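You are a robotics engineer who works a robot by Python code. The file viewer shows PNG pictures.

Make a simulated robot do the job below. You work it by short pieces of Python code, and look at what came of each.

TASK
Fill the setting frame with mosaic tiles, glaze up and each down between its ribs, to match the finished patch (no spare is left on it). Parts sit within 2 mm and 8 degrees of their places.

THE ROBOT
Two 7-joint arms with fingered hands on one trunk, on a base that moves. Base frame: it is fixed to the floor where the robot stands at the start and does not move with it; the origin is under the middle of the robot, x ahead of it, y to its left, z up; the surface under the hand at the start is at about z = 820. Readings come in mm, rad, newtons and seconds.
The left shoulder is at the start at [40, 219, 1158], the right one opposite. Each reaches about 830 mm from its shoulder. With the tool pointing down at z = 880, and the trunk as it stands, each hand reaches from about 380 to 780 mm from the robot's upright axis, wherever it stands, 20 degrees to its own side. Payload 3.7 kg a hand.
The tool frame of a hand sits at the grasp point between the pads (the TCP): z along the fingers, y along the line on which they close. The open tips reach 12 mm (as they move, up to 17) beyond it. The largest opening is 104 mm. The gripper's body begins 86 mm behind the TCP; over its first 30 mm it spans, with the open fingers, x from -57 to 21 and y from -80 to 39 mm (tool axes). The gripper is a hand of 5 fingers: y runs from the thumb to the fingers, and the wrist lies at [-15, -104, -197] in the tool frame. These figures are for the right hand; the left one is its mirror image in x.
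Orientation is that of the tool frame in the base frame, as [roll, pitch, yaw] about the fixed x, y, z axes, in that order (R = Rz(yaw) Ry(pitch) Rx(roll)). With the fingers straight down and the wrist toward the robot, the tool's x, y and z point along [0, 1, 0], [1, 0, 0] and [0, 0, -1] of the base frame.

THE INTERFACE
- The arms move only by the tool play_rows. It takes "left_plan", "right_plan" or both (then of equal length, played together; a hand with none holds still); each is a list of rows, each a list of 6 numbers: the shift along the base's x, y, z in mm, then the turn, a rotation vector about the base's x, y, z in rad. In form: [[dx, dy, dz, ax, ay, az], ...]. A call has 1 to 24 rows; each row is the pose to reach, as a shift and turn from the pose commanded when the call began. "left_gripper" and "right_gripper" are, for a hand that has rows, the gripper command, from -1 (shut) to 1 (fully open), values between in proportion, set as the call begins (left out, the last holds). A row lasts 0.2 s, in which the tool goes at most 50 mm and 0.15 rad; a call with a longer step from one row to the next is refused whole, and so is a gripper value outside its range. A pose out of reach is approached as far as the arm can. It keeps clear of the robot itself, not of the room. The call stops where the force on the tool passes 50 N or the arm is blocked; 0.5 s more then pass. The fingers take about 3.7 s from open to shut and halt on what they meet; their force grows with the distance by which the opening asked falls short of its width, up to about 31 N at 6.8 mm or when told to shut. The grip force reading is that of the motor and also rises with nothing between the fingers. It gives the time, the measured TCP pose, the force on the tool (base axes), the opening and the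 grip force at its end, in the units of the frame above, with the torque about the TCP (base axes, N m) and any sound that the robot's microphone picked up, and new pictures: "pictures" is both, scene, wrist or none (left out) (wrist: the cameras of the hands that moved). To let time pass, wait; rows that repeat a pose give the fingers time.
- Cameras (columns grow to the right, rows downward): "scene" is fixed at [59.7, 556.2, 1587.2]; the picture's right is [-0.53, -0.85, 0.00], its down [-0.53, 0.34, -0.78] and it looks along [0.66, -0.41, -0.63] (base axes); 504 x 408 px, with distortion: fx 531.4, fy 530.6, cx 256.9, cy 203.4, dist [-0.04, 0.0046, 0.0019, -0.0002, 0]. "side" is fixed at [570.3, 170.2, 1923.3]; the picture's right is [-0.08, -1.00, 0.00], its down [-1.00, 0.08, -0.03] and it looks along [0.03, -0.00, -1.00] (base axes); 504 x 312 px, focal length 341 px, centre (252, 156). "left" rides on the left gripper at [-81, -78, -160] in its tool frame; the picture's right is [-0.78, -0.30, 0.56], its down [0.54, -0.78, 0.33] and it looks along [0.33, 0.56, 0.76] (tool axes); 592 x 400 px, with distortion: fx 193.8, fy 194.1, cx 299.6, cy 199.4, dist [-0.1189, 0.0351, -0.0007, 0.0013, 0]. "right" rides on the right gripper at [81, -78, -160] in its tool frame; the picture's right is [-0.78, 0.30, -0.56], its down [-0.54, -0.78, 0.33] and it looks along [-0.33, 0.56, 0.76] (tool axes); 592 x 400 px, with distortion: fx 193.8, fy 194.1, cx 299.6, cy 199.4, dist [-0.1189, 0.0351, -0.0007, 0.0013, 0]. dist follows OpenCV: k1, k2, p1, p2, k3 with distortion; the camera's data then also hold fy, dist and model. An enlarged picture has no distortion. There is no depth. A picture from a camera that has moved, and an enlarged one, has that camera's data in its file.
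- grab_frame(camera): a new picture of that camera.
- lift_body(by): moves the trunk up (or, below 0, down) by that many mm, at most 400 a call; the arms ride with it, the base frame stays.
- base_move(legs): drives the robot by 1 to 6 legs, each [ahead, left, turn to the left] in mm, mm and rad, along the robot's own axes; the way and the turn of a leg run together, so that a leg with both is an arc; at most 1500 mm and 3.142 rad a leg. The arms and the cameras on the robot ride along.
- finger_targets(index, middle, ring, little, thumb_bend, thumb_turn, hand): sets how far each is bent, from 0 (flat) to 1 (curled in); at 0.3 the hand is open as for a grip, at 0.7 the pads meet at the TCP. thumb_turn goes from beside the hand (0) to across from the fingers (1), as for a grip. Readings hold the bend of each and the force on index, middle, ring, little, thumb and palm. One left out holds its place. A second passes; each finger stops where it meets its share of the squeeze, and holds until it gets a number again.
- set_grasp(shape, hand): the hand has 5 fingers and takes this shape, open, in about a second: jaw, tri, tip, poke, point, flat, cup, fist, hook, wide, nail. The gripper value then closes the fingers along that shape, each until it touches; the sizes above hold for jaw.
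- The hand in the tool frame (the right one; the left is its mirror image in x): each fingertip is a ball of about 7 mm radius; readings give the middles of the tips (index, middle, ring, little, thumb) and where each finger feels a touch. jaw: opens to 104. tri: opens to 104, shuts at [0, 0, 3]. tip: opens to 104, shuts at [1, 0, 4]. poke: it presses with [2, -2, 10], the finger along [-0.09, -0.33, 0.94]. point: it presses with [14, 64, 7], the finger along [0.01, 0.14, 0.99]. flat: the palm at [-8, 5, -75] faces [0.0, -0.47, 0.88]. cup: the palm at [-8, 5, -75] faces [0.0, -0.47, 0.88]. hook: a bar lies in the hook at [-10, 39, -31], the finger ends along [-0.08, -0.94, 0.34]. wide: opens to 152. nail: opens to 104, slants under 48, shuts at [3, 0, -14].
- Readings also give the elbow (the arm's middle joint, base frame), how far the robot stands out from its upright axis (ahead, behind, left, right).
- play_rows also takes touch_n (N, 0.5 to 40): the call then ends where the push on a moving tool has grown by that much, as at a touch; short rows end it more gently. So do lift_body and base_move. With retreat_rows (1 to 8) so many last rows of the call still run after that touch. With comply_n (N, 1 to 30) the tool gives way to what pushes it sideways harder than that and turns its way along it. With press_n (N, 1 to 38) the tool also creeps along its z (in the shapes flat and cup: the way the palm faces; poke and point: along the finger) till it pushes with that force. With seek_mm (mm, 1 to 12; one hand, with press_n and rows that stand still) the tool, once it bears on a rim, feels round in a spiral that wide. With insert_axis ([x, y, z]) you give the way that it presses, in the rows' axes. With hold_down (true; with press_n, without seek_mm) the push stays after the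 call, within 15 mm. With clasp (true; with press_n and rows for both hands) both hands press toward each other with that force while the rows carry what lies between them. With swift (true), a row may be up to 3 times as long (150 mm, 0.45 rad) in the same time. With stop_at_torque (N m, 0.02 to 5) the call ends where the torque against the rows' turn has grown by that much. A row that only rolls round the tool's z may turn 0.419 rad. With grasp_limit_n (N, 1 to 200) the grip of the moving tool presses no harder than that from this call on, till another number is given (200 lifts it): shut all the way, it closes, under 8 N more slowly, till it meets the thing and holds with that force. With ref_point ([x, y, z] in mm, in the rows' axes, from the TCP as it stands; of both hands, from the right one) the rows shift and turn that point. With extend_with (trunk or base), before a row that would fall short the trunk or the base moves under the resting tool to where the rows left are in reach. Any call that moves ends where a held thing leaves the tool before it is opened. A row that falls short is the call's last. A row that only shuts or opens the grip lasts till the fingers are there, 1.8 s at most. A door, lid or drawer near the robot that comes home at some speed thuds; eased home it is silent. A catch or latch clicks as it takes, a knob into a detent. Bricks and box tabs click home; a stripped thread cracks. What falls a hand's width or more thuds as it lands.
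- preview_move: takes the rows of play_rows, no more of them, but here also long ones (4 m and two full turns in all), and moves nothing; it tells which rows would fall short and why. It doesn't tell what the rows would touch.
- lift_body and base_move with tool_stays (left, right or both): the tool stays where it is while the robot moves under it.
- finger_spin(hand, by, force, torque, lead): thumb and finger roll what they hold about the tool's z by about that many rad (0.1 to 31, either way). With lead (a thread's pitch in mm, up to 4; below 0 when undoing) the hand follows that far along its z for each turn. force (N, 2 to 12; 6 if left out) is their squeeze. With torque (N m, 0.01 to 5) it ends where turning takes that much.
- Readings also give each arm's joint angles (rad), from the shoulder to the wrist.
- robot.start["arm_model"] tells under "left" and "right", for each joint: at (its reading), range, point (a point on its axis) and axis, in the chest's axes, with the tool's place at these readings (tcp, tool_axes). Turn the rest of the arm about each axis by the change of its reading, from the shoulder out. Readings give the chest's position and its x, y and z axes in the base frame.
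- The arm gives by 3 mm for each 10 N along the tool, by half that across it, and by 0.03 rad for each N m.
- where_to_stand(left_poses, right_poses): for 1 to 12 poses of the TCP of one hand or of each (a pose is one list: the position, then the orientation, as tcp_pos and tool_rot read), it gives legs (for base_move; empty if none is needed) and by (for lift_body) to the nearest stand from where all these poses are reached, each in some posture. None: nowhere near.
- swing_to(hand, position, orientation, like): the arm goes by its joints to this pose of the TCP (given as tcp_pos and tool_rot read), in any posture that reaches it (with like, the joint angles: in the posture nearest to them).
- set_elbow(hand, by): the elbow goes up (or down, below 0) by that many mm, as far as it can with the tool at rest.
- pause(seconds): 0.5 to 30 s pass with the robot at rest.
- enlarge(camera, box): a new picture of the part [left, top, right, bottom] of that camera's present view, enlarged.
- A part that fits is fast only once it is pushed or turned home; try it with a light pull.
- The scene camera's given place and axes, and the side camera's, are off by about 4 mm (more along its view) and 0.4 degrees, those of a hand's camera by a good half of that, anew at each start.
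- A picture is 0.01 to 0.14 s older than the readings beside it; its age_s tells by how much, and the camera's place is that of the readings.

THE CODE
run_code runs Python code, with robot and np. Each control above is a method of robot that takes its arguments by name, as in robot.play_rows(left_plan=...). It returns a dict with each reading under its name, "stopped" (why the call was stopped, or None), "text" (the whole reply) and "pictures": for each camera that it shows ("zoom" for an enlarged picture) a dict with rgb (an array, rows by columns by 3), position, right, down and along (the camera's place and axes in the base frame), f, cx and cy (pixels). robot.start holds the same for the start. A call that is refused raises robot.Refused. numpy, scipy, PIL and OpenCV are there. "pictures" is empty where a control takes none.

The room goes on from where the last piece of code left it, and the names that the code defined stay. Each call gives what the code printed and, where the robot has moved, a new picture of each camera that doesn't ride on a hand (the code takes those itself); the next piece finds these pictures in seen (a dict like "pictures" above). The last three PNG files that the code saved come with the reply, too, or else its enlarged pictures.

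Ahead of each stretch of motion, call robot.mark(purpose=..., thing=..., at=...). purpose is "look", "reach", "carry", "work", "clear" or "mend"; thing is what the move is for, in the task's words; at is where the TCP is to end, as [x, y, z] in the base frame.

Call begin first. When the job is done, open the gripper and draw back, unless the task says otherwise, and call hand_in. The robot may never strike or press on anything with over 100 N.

Request:
begin()

```text
The code runs in /workdir/runs/start0.
time: 0.0
left_tcp_pos: [359.1, 276.9, 1143.0]
left_tool_rot: [-3.141, 0.002, 1.574]
left_contact_force: [0.2, 0.7, 0.3]
left_ft_torque: [-0.01, 0.01, -0.01]
left_finger_gap: 103.3
left_grip_force: 0.0
left_shape: jaw
left_bend: [0.3, 0.3, 0.3, 0.3, 0.3, 0.97]
left_finger forces: [0.0, 0.0, 0.0, 0.1, 0.0, 0.0]
left_fingertips: [[-5.7, 57.8, 3.8], [11.2, 58.4, 3.5], [28.3, 60.2, 0.0], [42.8, 56.4, -19.2], [-0.3, -59.2, 2.3]]
left_joint angles: [0.005, 1.986, 0.576, 2.29, 1.754, -1.276, 0.934]
left_elbow: [55.9, 505.5, 1297.1]
right_tcp_pos: [575.8, -112.0, 1128.5]
right_tool_rot: [-3.138, -0.001, 1.571]
right_contact_force: [-0.2, -0.3, 0.2]
right_ft_torque: [-0.02, -0.01, -0.01]
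right_finger_gap: 103.7
right_grip_force: 0.1
right_shape: jaw
right_bend: [0.3, 0.3, 0.3, 0.3, 0.3, 0.97]
right_finger forces: [0.0, 0.0, 0.0, 0.0, 0.0, 0.1]
right_fingertips: [[6.2, 57.0, 3.4], [-10.6, 58.7, 3.7], [-28.3, 59.0, -0.4], [-42.8, 57.6, -18.8], [0.2, -58.9, 1.3]]
right_joint angles: [1.564, 0.424, -0.983, 1.517, -2.185, 1.775, -2.292]
right_elbow: [336.5, -332.4, 1165.6]
trunk travel left (down, up): [-394.0, 77.0]
robot x, y, heading: [-0.6, 0.5, -0.005]
stands out: [652.0, 347.0, 583.0, 411.0]
chest position: [1.6, 1.2, 1156.6]
chest axes: [[1.0, 0.0, -0.0017], [0.0, 1.0, -0.001], [0.0017, 0.001, 1.0]]
at 0 s; pictures: scene, side
```

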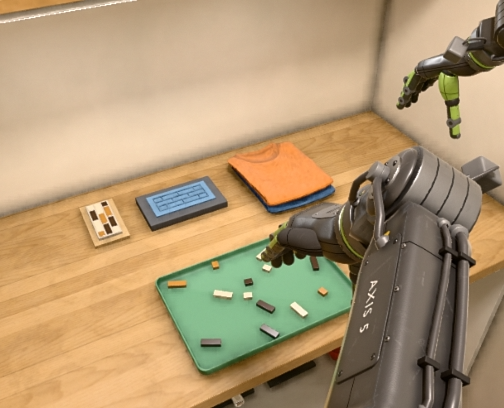

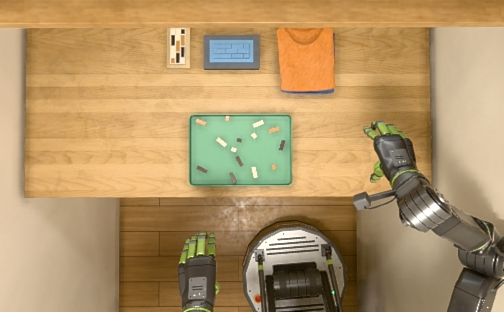

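```python
from PIL import Image
import cv2
print(robot.start.keys())
def sv(p,name): Image.fromarray(p['rgb']).save(name)
Z={}
Z['a']=robot.enlarge(camera='side',box=[160,20,270,80])['pictures']['zoom']
Z['b']=robot.enlarge(camera='side',box=[185,108,297,190])['pictures']['zoom']
Z['c']=robot.enlarge(camera='scene',box=[70,165,235,255])['pictures']['zoom']
for k in Z:
    sv(Z[k],k+'.png'); print({a:b for a,b in Z[k].items() if a!='rgb'},Z[k]['rgb'].shape)
```

```text
dict_keys(['stopped', 'text', 'time', 'left_tcp_pos', 'left_tool_rot', 'left_contact_force', 'left_ft_torque', 'left_finger_gap', 'left_grip_force', 'left_shape', 'left_bend', 'left_finger forces', 'left_fingertips', 'left_joint angles', 'left_elbow', 'right_tcp_pos', 'right_tool_rot', 'right_contact_force', 'right_ft_torque', 'right_finger_gap', 'right_grip_force', 'right_shape', 'right_bend', 'right_finger forces', 'right_fingertips', 'right_joint angles', 'right_elbow', 'trunk travel left (down, up)', 'robot x, y, heading', 'stands out', 'chest position', 'chest axes', 'pictures', 'arm_model'])
{'position': array([ 570.3,  170.2, 1923.3]), 'right': array([-7.650e-02, -9.971e-01,  7.000e-04]), 'down': array([-0.9966,  0.0764, -0.0302]), 'along': array([ 0.0301, -0.003 , -0.9995]), 'f': 1561.6, 'cx': 421.5, 'cy': 641.7, 'age_s': 0.098} (312, 504, 3)
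{'position': array([ 570.3,  170.2, 1923.3]), 'right': array([-7.650e-02, -9.971e-01,  7.000e-04]), 'down': array([-0.9966,  0.0764, -0.0302]), 'along': array([ 0.0301, -0.003 , -0.9995]), 'f': 1296.8, 'cx': 293.9, 'cy': 182.6, 'age_s': 0.098} (312, 504, 3)
{'position': array([  59.7,  556.2, 1587.2]), 'right': array([-0.5337, -0.8457,  0.    ]), 'down': array([-0.5339,  0.3369, -0.7755]), 'along': array([ 0.6559, -0.4139, -0.6313]), 'f': 1613.8, 'cx': 570.5, 'cy': 184.4, 'age_s': 0.101} (408, 504, 3)
at 0 s; pictures: a.png, b.png, c.png
```

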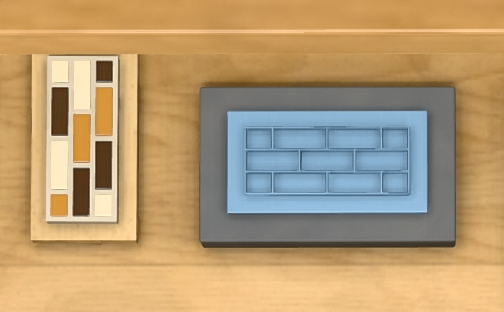

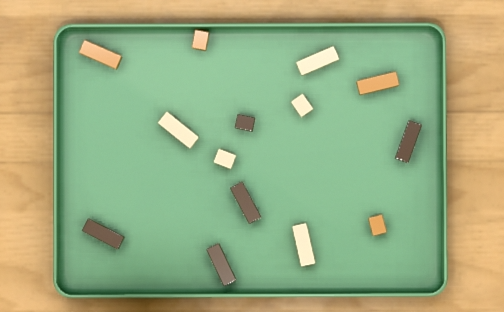

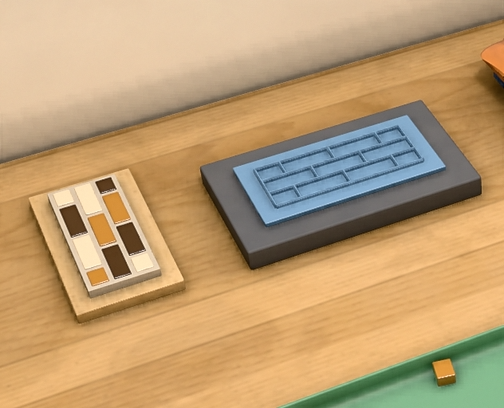

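```python
def zoom(cam,box,name=None,scale=2):
    p=robot.enlarge(camera=cam,box=box)['pictures']['zoom']
    if name:
        im=Image.fromarray(p['rgb']); im=im.resize((im.width*scale,im.height*scale),Image.LANCZOS); im.save(name)
    return p
Z['patch']=zoom('scene',[70,190,142,250],'a.png')
Z['frame']=zoom('scene',[140,168,224,236],'b.png')
Z['sframe']=zoom('side',[190,26,274,78],'c.png')
```

```text
at 0 s; pictures: a.png, b.png, c.png
```

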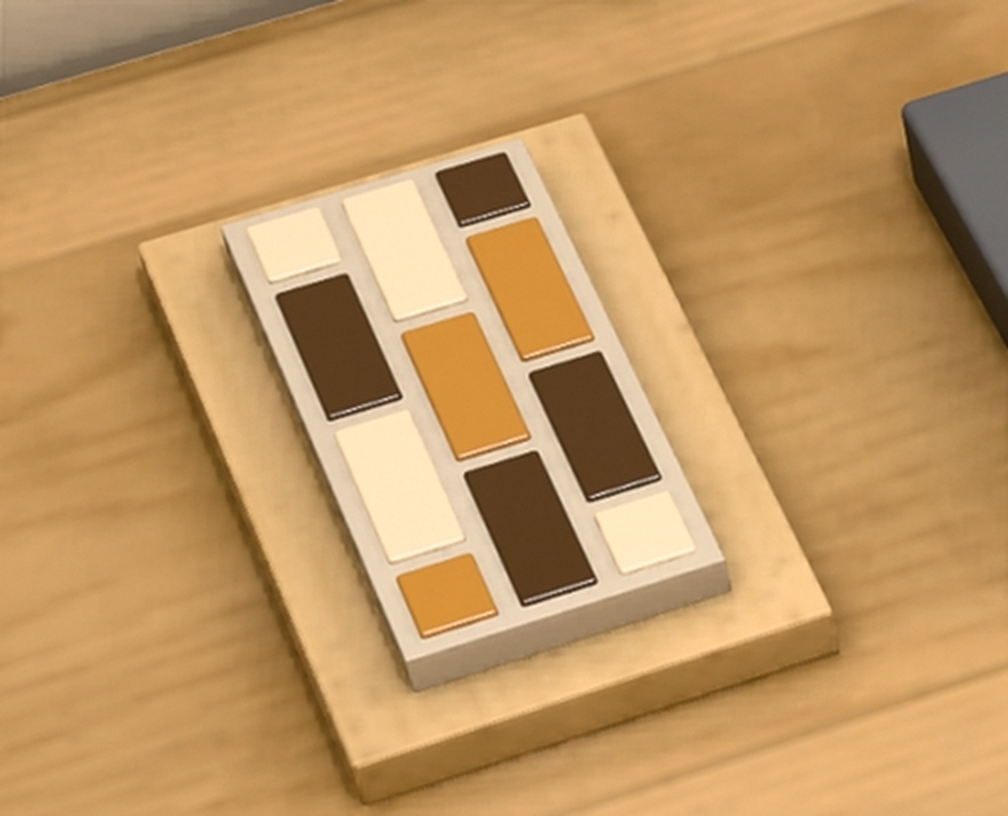

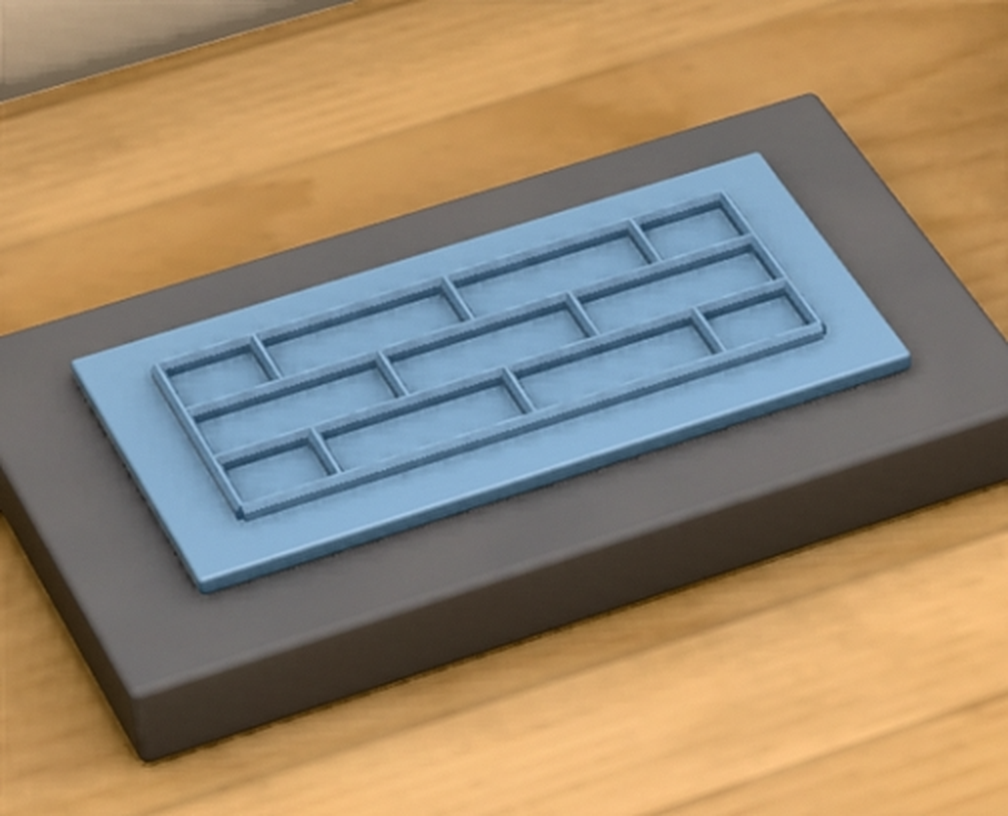

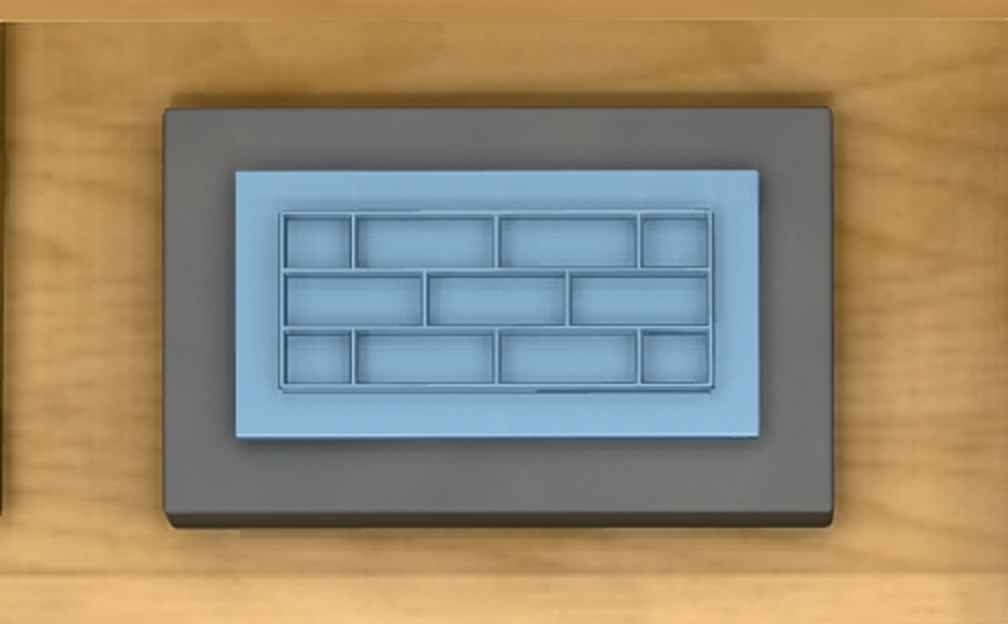

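```python
Z['t1']=zoom('scene',[160,245,244,313],'a.png')
Z['t2']=zoom('scene',[235,245,335,325],'b.png')
Z['t3']=zoom('scene',[195,290,295,370],'c.png')
```

```text
at 0 s; pictures: a.png, b.png, c.png
```

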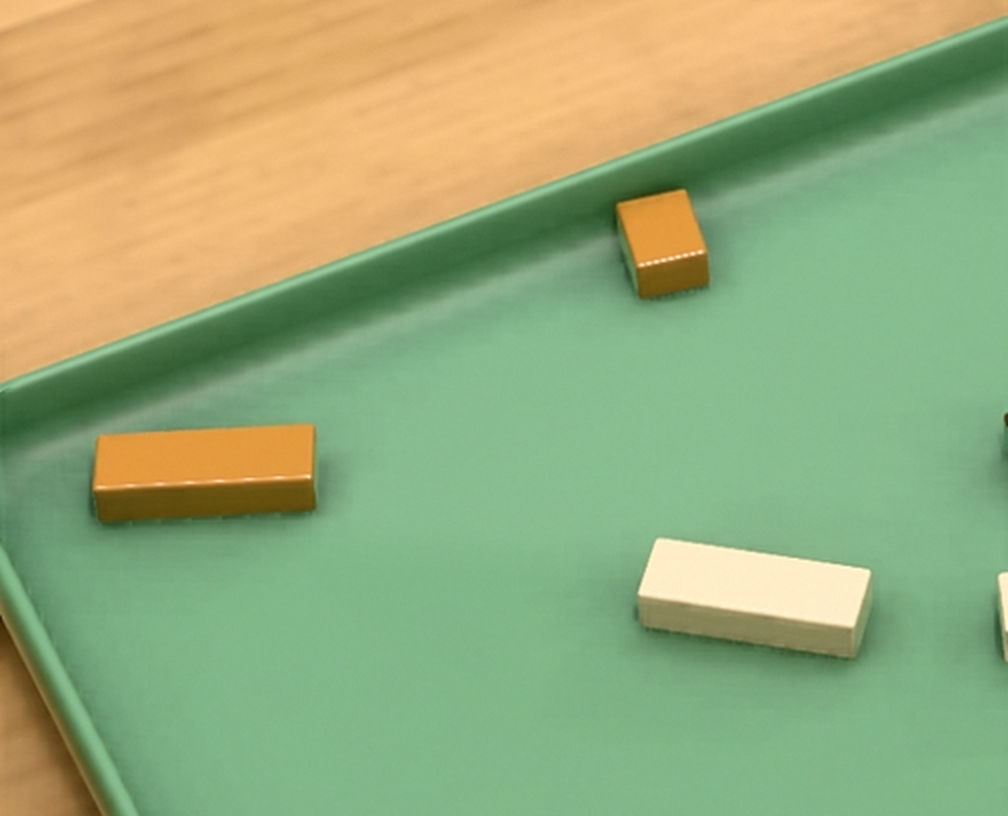

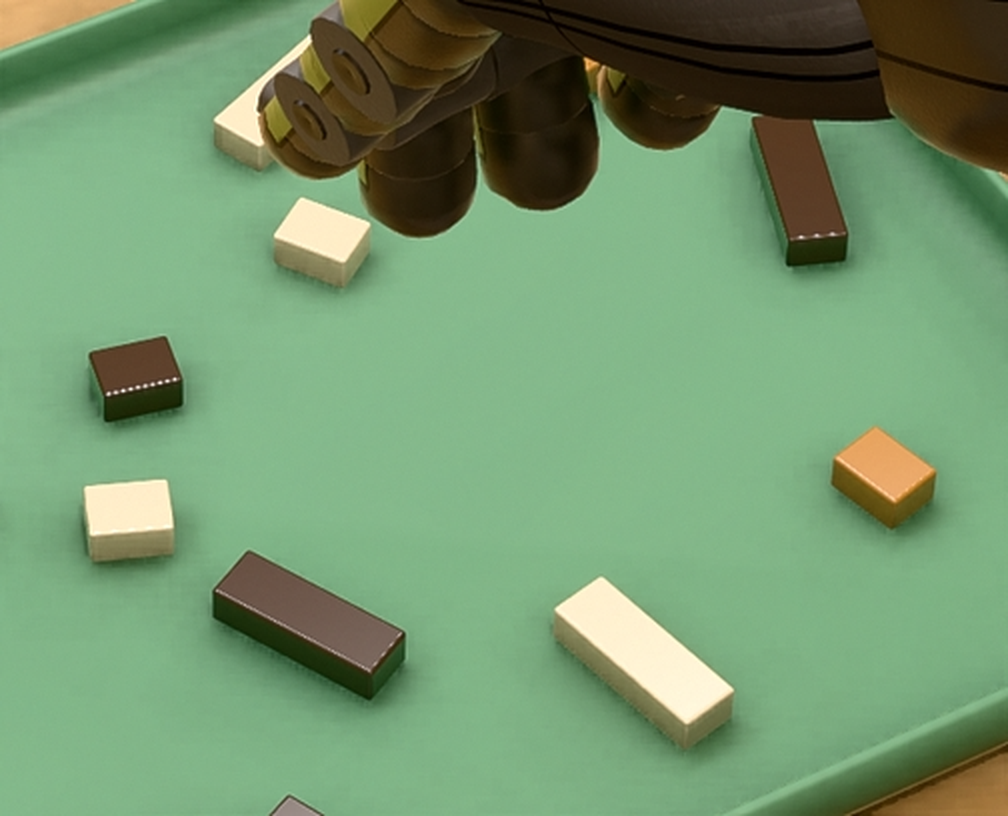

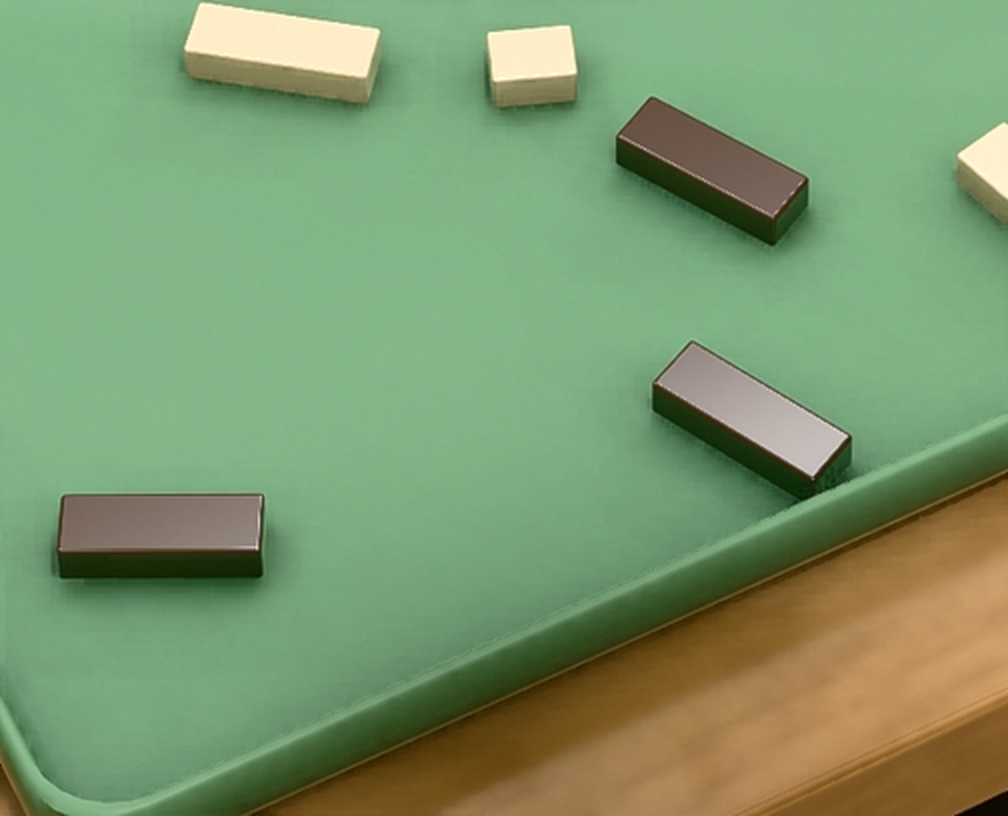

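```python
def ray(p,u,v):
    d=np.array(p['right'])*(u-p['cx'])/p['f']+np.array(p['down'])*(v-p['cy'])/p.get('fy',p['f'])+np.array(p['along'])
    if 'dist' in p and p['dist'] is not None:
        K=np.array([[p['f'],0,p['cx']],[0,p.get('fy',p['f']),p['cy']],[0,0,1.]])
        q=cv2.undistortPointsIter(np.array([[[u,v]]],float),K,np.array(p['dist'],float),None,None,(3,100,1e-9))[0,0]
        d=np.array(p['right'])*q[0]+np.array(p['down'])*q[1]+np.array(p['along'])
    return np.array(p['position'],float),d/np.linalg.norm(d)
def onz(p,u,v,z):
    o,d=ray(p,u,v); return o+d*(z-o[2])/d[2]
def tri(*rs):
    A=np.zeros((3,3));b=np.zeros(3)
    for o,d in rs:
        M=np.eye(3)-np.outer(d,d);A+=M;b+=M@o
    x=np.linalg.solve(A,b)
    return x,[np.linalg.norm(np.cross(x-o,d)) for o,d in rs]
np.set_printoptions(precision=2,suppress=True,linewidth=160)
pairs={'rib TL':((155,366),(281,211)),'rib TR':((724,194),(711,210)),'rib BR':((824,323),(712,386)),'rib BL':((241,511),(281,387)),
'plate TL':((72,360),(236,171)),'plate TR':((760,152),(758,170)),'plate BR':((910,354),(759,434)),'plate BL':((203,582),(236,435)),
'block TR':((815,93),(832,107)),'block BL':((137,697),(165,513))}
for k,(a,b) in pairs.items():
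    print(k,*tri(ray(Z['frame'],a[0]/2,a[1]/2),ray(Z['sframe'],b[0]/2,b[1]/2)))
print({k:v for k,v in robot.start['pictures']['scene'].items() if k!='rgb'})
print(robot.start['arm_model'])
Z['s1']=zoom('side',[186,110,270,162],'a.png')
Z['s2']=zoom('side',[186,138,270,190],'b.png')
Z['s3']=zoom('side',[214,110,298,162],'c.png')
Z['s4']=zoom('side',[214,138,298,190])
```

```text
rib TL [968.31 260.27 847.96] [np.float64(2.2460522102625293), np.float64(2.24605221026256)]
rib TR [959.72 146.04 847.56] [np.float64(2.6904889233675293), np.float64(2.69048892336748)]
rib BR [912.27 149.47 848.86] [np.float64(2.6047111736542017), np.float64(2.6047111736544544)]
rib BL [921.51 263.86 847.38] [np.float64(2.1475147582011007), np.float64(2.14751475820114)]
plate TL [980.83 271.72 845.8 ] [np.float64(2.119239956379421), np.float64(2.119239956379247)]
plate TR [970.18 132.76 845.77] [np.float64(2.6293984266827124), np.float64(2.6293984266828634)]
plate BR [899.79 138.02 844.91] [np.float64(2.4889540520077422), np.float64(2.488954052007831)]
plate BL [910.44 276.83 844.41] [np.float64(2.3401147476270827), np.float64(2.3401147476270934)]
block TR [987.43 111.62 841.09] [np.float64(2.567344447869843), np.float64(2.567344447869936)]
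block BL [892.37 297.83 840.26] [np.float64(2.1505512602745074), np.float64(2.1505512602745003)]
{'position': array([  59.7,  556.2, 1587.2]), 'right': array([-0.53, -0.85,  0.  ]), 'down': array([-0.53,  0.34, -0.78]), 'along': array([ 0.66, -0.41, -0.63]), 'f': 531.4, 'cx': 256.9, 'cy': 203.4, 'fy': 530.6, 'dist': array([-0.04,  0.  ,  0.  , -0.  ,  0.  ]), 'model': 'radial', 'age_s': 0.101}
{'left': {'at': [0.00454, 1.98653, 0.57561, 2.28952, 1.75458, -1.27584, 0.93305], 'range': [[-1.15192, 2.96706], [-0.40143, 2.56563], [-2.56563, 2.56563], [0.03491, 2.51327], [-2.86234, 2.86234], [-2.00713, 2.00713], [-3.00197, 3.00197]], 'point': [[38.1, 149.5, 0.8], [38.1, 218.0, 0.9], [37.8, 305.0, 39.4], [54.0, 503.6, 139.3], [124.1, 442.5, 162.5], [249.6, 289.7, 184.8], [282.9, 289.7, 141.0]], 'axis': [[0.0, -1.0, -0.001], [1.0, 0.0, 0.0062], [0.0025, -0.9144, -0.4048], [0.549, 0.3396, -0.7637], [-0.6308, 0.7679, -0.112], [-0.6394, -0.5961, -0.4856], [-0.604, -0.0013, 0.797]], 'slides': [False, False, False, False, False, False, False], 'tcp': [354.7, 274.9, -12.1], 'tool_axes': [[-0.0015, 1.0, 0.0005], [1.0, 0.0015, 0.0028], [0.0028, 0.0005, -1.0]]}, 'right': {'at': [1.56451, 0.42324, -0.98227, 1.51687, -2.18515, 1.7757, -2.29214], 'range': [[-1.15192, 2.96706], [-0.40143, 2.56563], [-2.56563, 2.56563], [0.03491, 2.51327], [-2.86234, 2.86234], [-2.00713, 2.00713], [-3.00197, 3.00197]], 'point': [[38.1, -151.8, 0.5], [38.1, -220.3, 0.4], [124.8, -259.4, 0.0], [334.2, -335.4, 10.1], [388.8, -275.6, 61.2], [467.0, -129.4, 171.3], [500.2, -129.3, 127.5]], 'axis': [[0.0, -1.0, -0.001], [-0.0046, 0.001, -1.0], [0.9117, -0.4108, -0.0046], [-0.2242, -0.5069, 0.8323], [0.3929, 0.7346, 0.5532], [-0.5995, 0.6608, -0.4516], [0.6027, 0.0015, -0.7979]], 'slides': [False, False, False, False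, False, False, False], 'tcp': [571.7, -114.0, -25.8], 'tool_axes': [[-0.0005, 1.0, 0.0015], [1.0, 0.0005, 0.0012], [0.0012, 0.0015, -1.0]]}}
at 0 s; pictures: a.png, b.png, c.png
```

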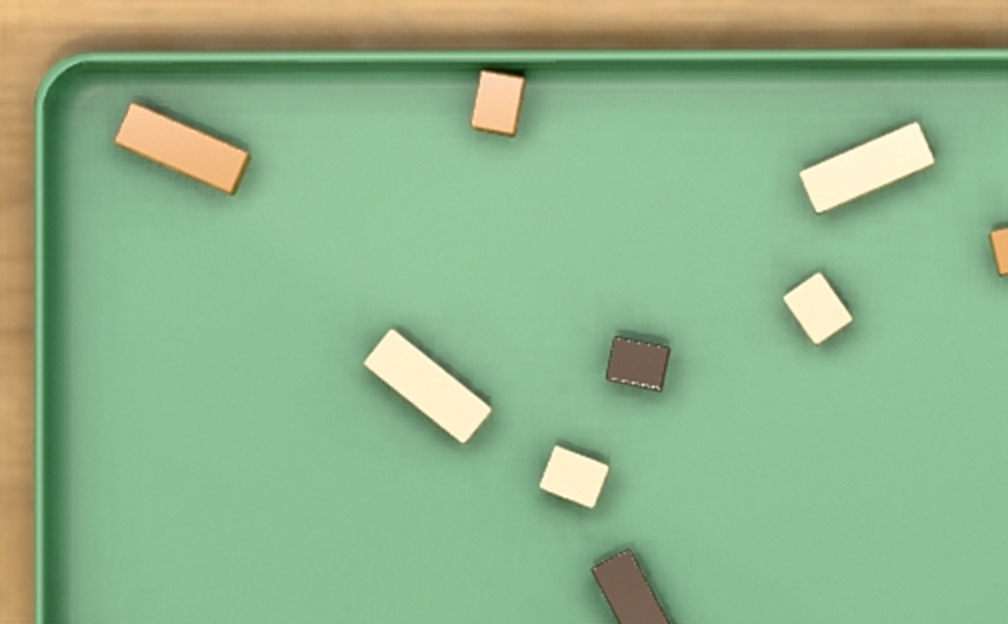

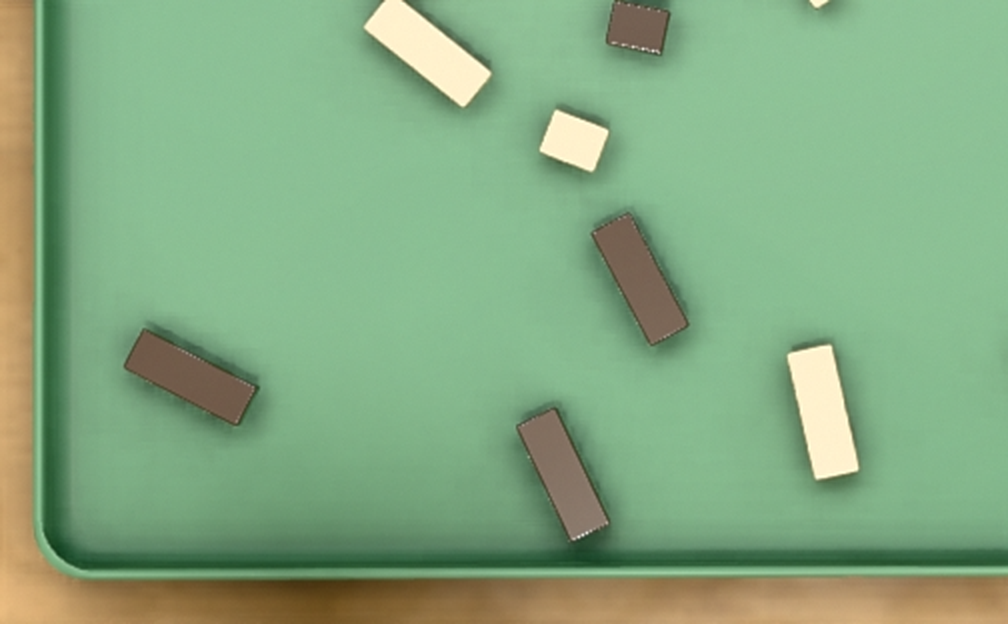

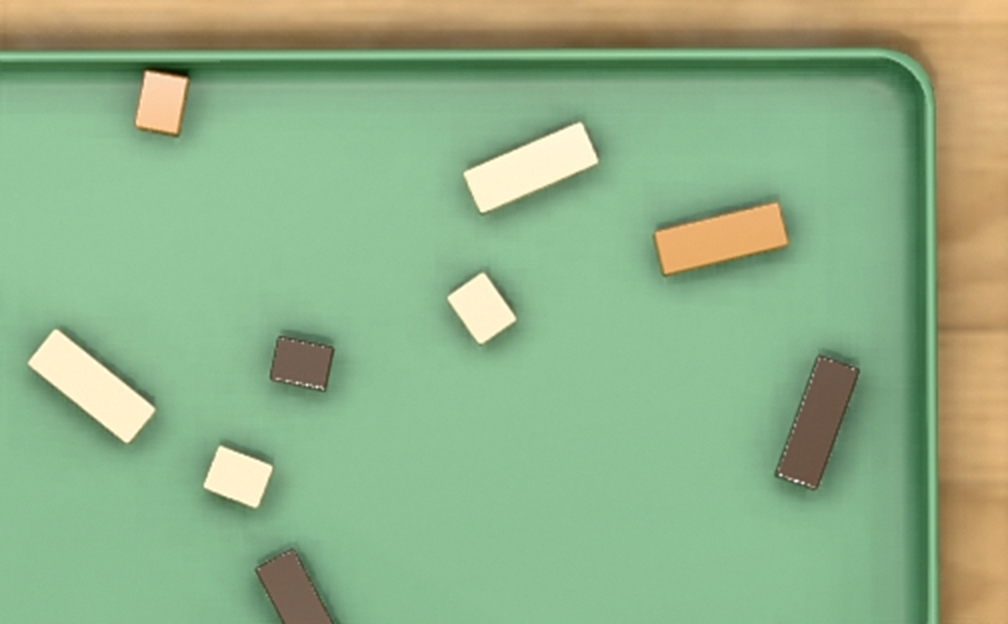

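```python
R0=robot.grab_frame(camera='right')['pictures']['right']; L0=robot.grab_frame(camera='left')['pictures']['left']
Image.fromarray(np.vstack([L0['rgb'],R0['rgb']])).save('a.png')
zoom('scene',[388,55,488,145],'b.png')
zoom('left',[130,90,370,260],'c.png')
S=robot.start['pictures']['side']; C=robot.start['pictures']['scene']
print('table edge',onz(S,26,197,820),onz(S,430,197,820))
print('table back',onz(C,0,217,820),onz(C,370,110,820))
for z in (1200,1250,1300,1350,1400):
    print(z,onz(S,100,27,z),onz(S,300,27,z),onz(C,0,22,z),onz(C,135,0,z))
```

```text
table edge [527.35 903.92 820.  ] [ 427.54 -395.99  820.  ]
table back [1123.48  564.65  820.  ] [1047.57 -459.44  820.  ]
1200 [ 893.36  472.29 1200.  ] [ 860.62   44.02 1200.  ] [1241.31  431.92 1200.  ] [1213.71  148.3  1200.  ]
1250 [ 871.03  451.4  1250.  ] [ 840.55   52.74 1250.  ] [1088.73  447.97 1250.  ] [1064.69  200.98 1250.  ]
1300 [ 848.69  430.52 1300.  ] [ 820.49   61.46 1300.  ] [ 936.14  464.02 1300.  ] [ 915.67  253.65 1300.  ]
1350 [ 826.36  409.64 1350.  ] [ 800.42   70.19 1350.  ] [ 783.56  480.07 1350.  ] [ 766.65  306.32 1350.  ]
1400 [ 804.03  388.76 1400.  ] [ 780.35   78.91 1400.  ] [ 630.97  496.12 1400.  ] [ 617.63  358.99 1400.  ]
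at 0 s; pictures: a.png, b.png, c.png
```

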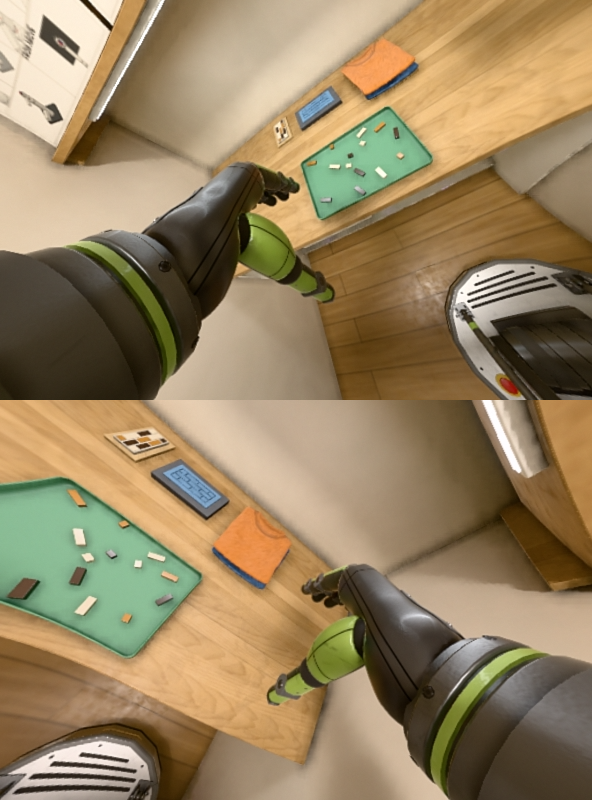

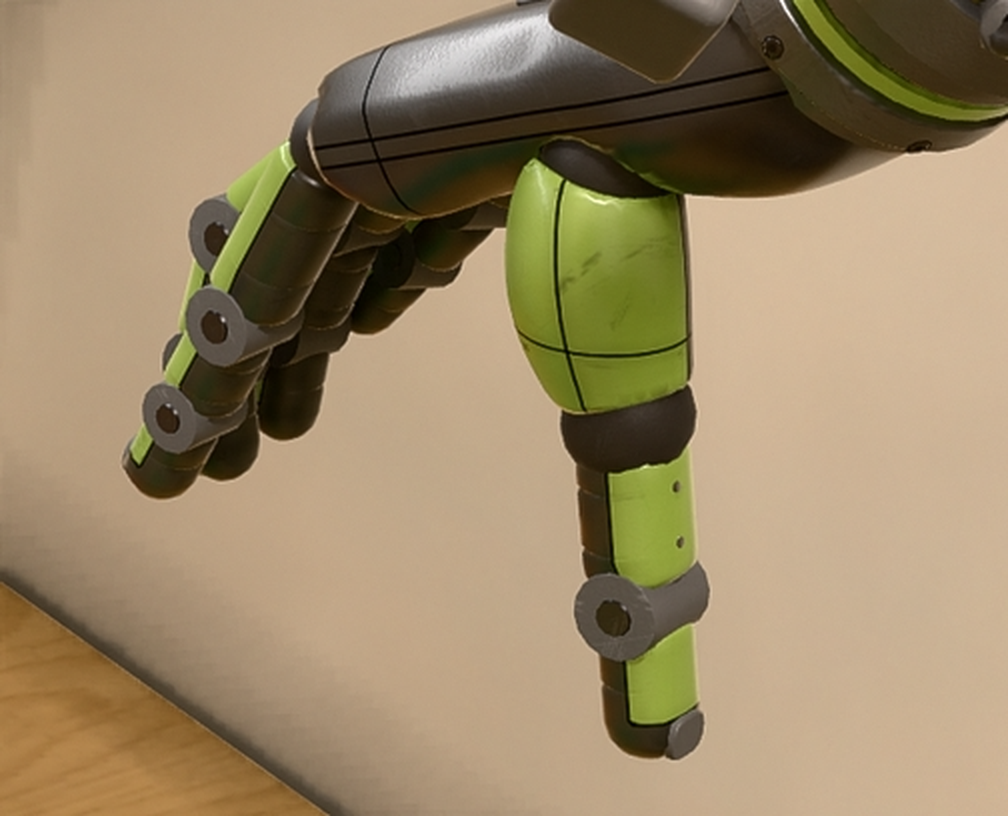

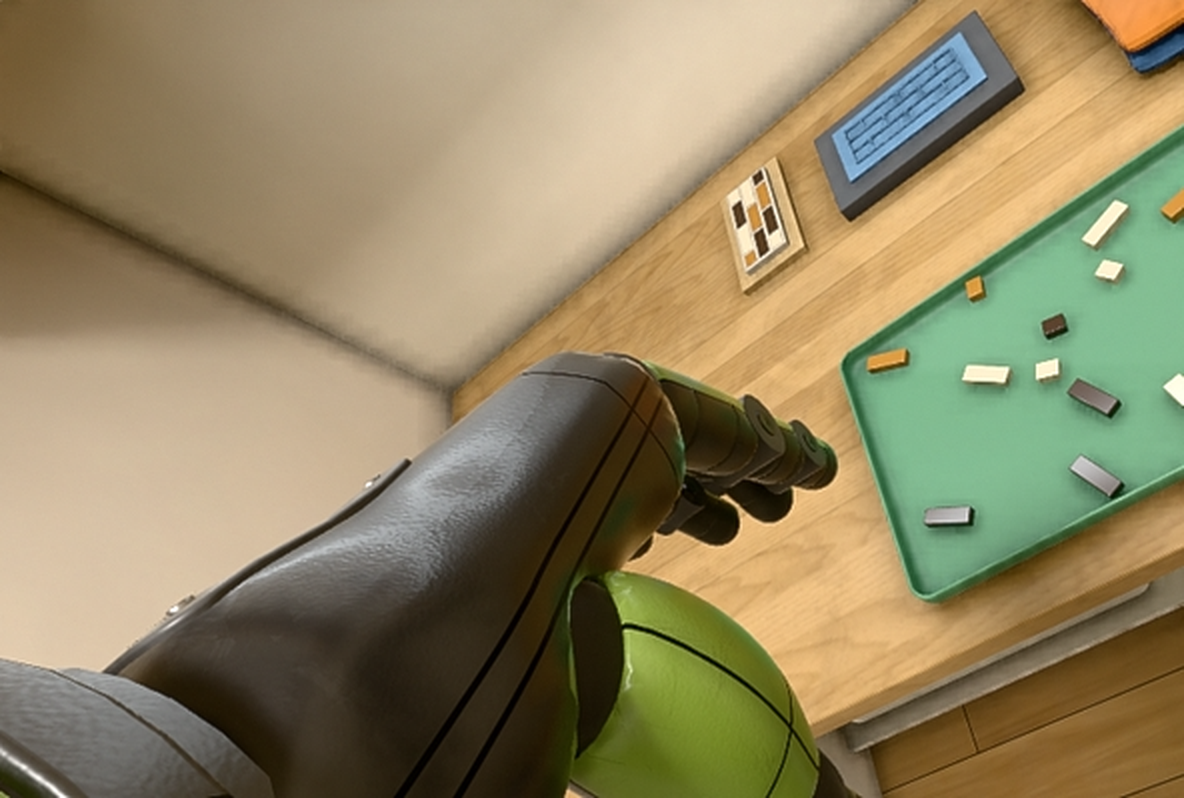

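```python
from scipy.spatial.transform import Rotation as Rot
from scipy.optimize import least_squares
Z['shl']=zoom('left',[20,60,168,180],'a.png')
Z['shr']=zoom('right',[440,0,592,200],'b.png')
zoom('scene',[440,118,468,142],'c.png')
tiles0={ 'OL1':('s1',[(133,102),(250,153),(234,194),(115,143)]),
'OS_sp':('s1',[(481,70),(472,128),(515,135),(524,76)]),
'WL1':('s1',[(799,173),(918,122),(935,162),(818,213)]),
'OL2':('s3',[(654,234),(778,202),(789,244),(664,276)]),
'WS1':('s1',[(820,272),(852,319),(817,345),(783,299)]),
'DS':('s1',[(613,334),(670,343),(663,389),(606,380)]),
'WL2':('s1',[(392,329),(492,408),(465,443),(363,364)]),
'WS2':('s1',[(555,445),(609,466),(594,508),(539,487)]),
'DL1':('s3',[(818,354),(776,476),(818,490),(859,368)]),
'DL2':('s2',[(630,212),(690,325),(651,346),(591,233)]),
'DL3':('s2',[(145,329),(259,386),(239,426),(124,368)]),
'DL4':('s2',[(556,407),(610,524),(571,543),(516,425)]),
'WL3':('s2',[(831,344),(859,470),(816,480),(787,353)]),
}
T0={}
for k,(im,c) in tiles0.items():
    P=np.array([onz(Z[im],u/2,v/2,833) for u,v in c]); T0[k]=P
P=np.array([onz(Z['b'],u,v,833) for u,v in [(382,214),(386.5,233),(372.5,236),(368,217)]]);T0['OS']=P
TT={}
for k,P in T0.items():
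    a=(P[1]-P[0]+P[2]-P[3])/2; b=(P[3]-P[0]+P[2]-P[1])/2
    yaw=(np.degrees(np.arctan2(a[1],a[0])))%180-90
    TT[k]=(P.mean(0),yaw)
    print(k,P.mean(0),round(yaw,1),np.linalg.norm(a).round(1),np.linalg.norm(b).round(1))
```

```text
OL1 [723.39 321.09 833.  ] -27.8 34.5 11.9
OS_sp [729.2  236.16 833.  ] 77.0 15.9 11.6
WL1 [704.18 138.92 833.  ] 19.1 34.4 11.8
OL2 [681.18  89.82 833.  ] 10.1 34.4 11.6
WS1 [667.44 155.03 833.  ] -59.1 15.3 12.0
DS [657.03 204.05 833.  ] -13.4 15.4 12.4
WL2 [654.79 260.45 833.  ] -42.4 34.3 12.0
WS2 [627.68 223.32 833.  ] -25.5 15.6 12.0
DL1 [630.38  67.97 833.  ] 66.7 34.5 11.7
DL2 [589.48 208.48 833.  ] -66.4 34.1 11.8
DL3 [572.52 329.64 833.  ] -31.0 34.2 11.8
DL4 [539.09 232.91 833.  ] -69.4 34.5 11.6
WL3 [550.5  162.62 833.  ] -81.7 34.5 11.9
OS [562.24  99.81 833.  ] -81.2 16.4 12.0
at 0 s; pictures: a.png, b.png, c.png
```

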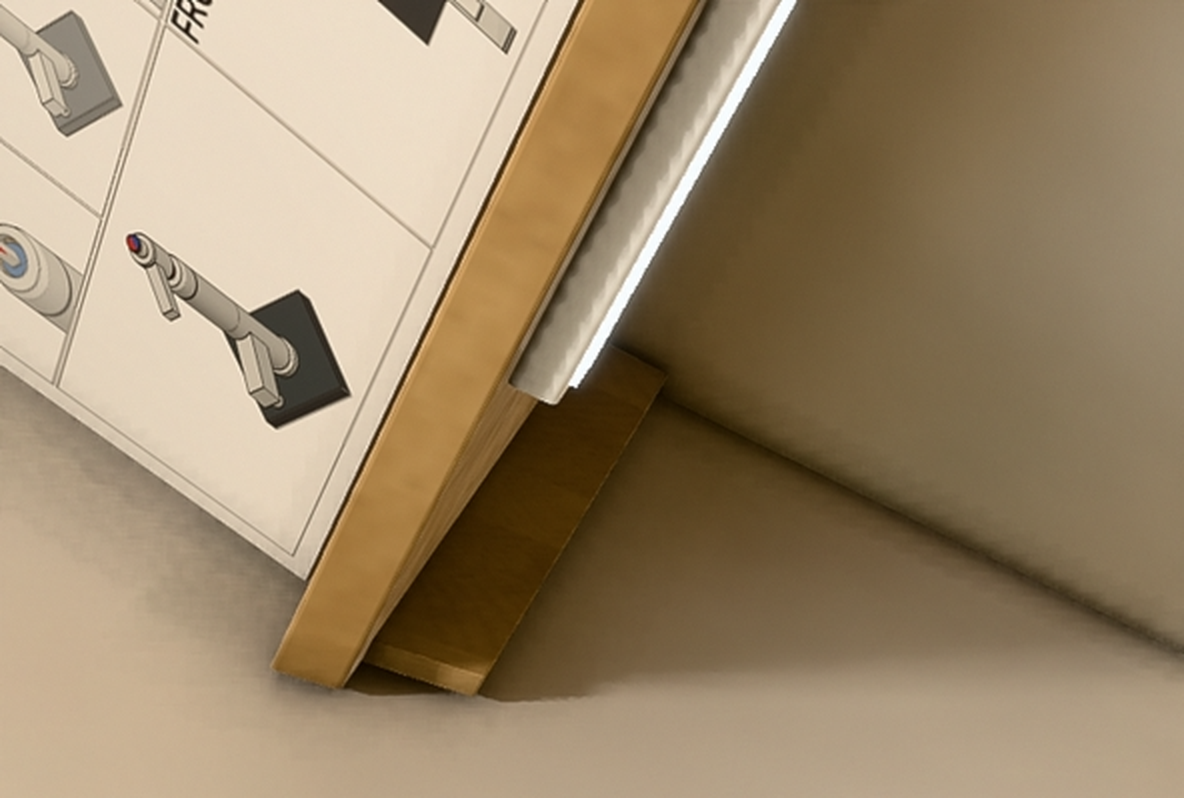

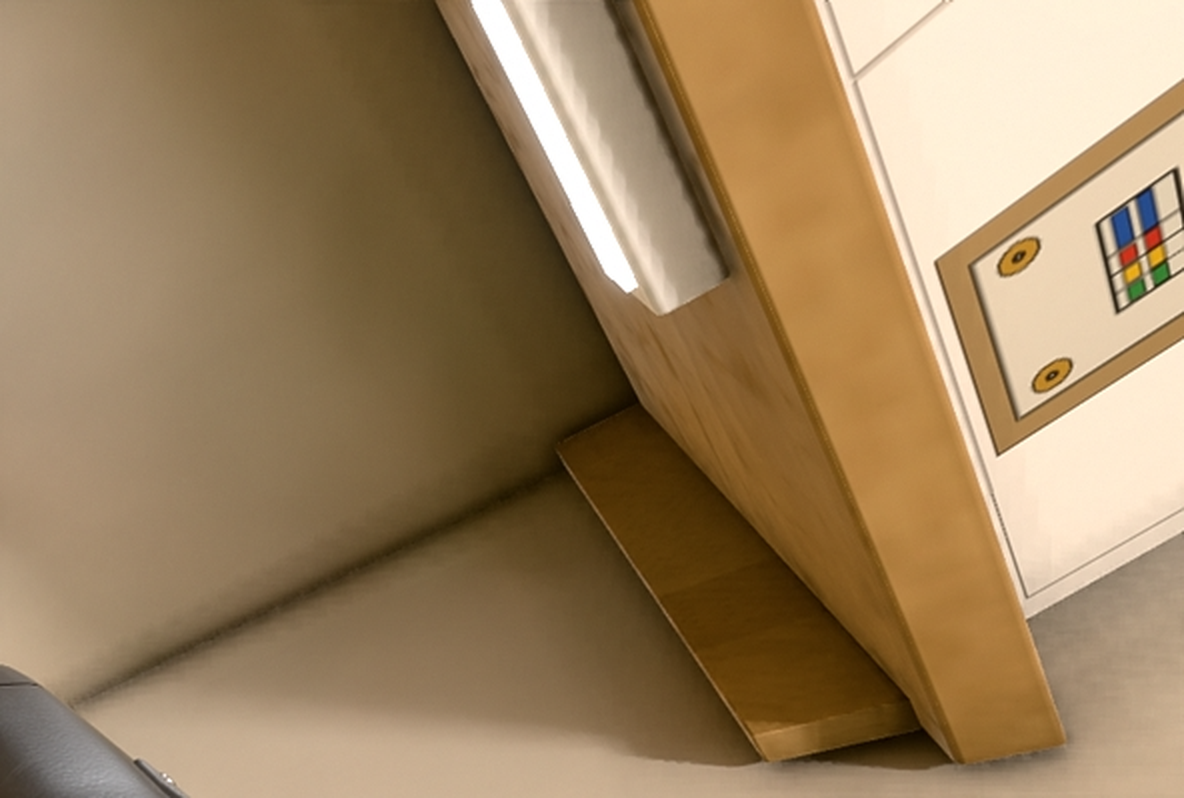

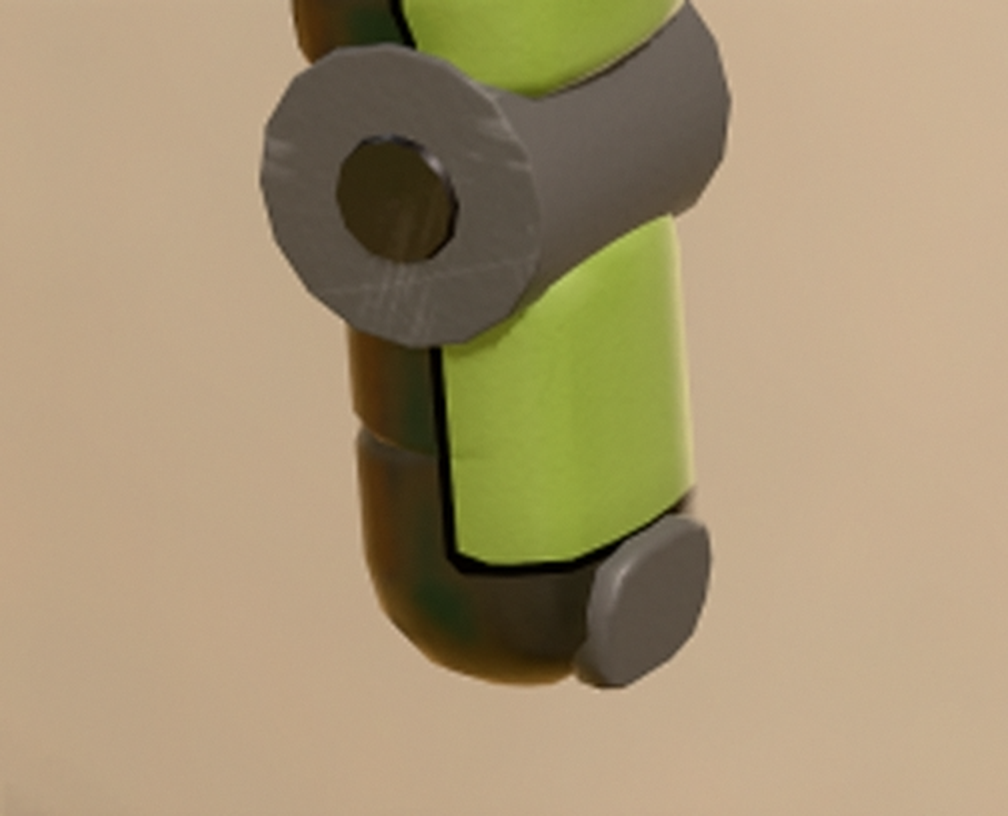

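```python
o,d1=ray(S,100,27);_,d2=ray(S,400,27);n=np.cross(d1,d2)
for p,uv in ((Z['shl'],(345,686)),(Z['shl'],(700,0)),(Z['shr'],(955,762)),(Z['shr'],(638,0))):
    oo,d=ray(p,uv[0]/2,uv[1]/2); print('shelf',oo+d*((o-oo)@n)/(d@n))
AM=robot.start['arm_model']
def fk(hand,q):
    m=AM[hand]; R=np.eye(3);t=np.zeros(3);pts=[]
    for i in range(7):
        a=np.array(m['axis'][i]);a/=np.linalg.norm(a);p=np.array(m['point'][i])
        pts.append(R@p+t)
        Ri=Rot.from_rotvec(a*(q[i]-m['at'][i])).as_matrix()
        t=R@(p-Ri@p)+t;R=R@Ri
    return R@np.array(m['tcp'])+t,R@np.array(m['tool_axes']).T,np.array(pts)
RD=np.array([[0,1,0],[1,0,0],[0,0,-1.]])
def Rz(d):return Rot.from_euler('z',d,degrees=True).as_matrix()
def Ry(d):return Rot.from_euler('y',d,degrees=True).as_matrix()
def Rx(d):return Rot.from_euler('x',d,degrees=True).as_matrix()
def ori(yaw,tilt=0,roll=0): return Rz(yaw)@Ry(tilt)@Rx(roll)@RD
def rpy(R):return Rot.from_matrix(R).as_euler('xyz')
def pose(p,R):return [float(x) for x in list(p)+list(rpy(R))]
use=['OL1','WL1','OL2','WS1','DL2','DL3','DL4','OS']
picks=[pose(TT[k][0]+[0,0,5],ori(TT[k][1])) for k in use]
places=[pose([960,252,860],ori(-4.3,12)),pose([952,156,860],ori(-4.3,12)),pose([922,158,860],ori(-4.3,-12)),pose([930,254,860],ori(-4.3,-12))]
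print(robot.where_to_stand(left_poses=picks+places)['text'])
print(robot.where_to_stand(right_poses=picks+places)['text'])
print(robot.where_to_stand(left_poses=places)['text'])
```

```text
shelf [ 867.84  871.4  1335.09]
shelf [ 837.05  468.38 1335.04]
shelf [ 766.96 -430.1  1338.46]
shelf [ 788.84 -142.74 1338.66]
legs: [[225.0, 0.0, 0.0], [0.0, 0.0, -0.524]]
by: 0.0
legs: [[225.0, 225.0, 0.0], [0.0, 0.0, 0.524]]
by: 0.0
legs: [[375.0, 0.0, 0.0]]
by: 0.0
at 0 s; pictures: scene, side
```

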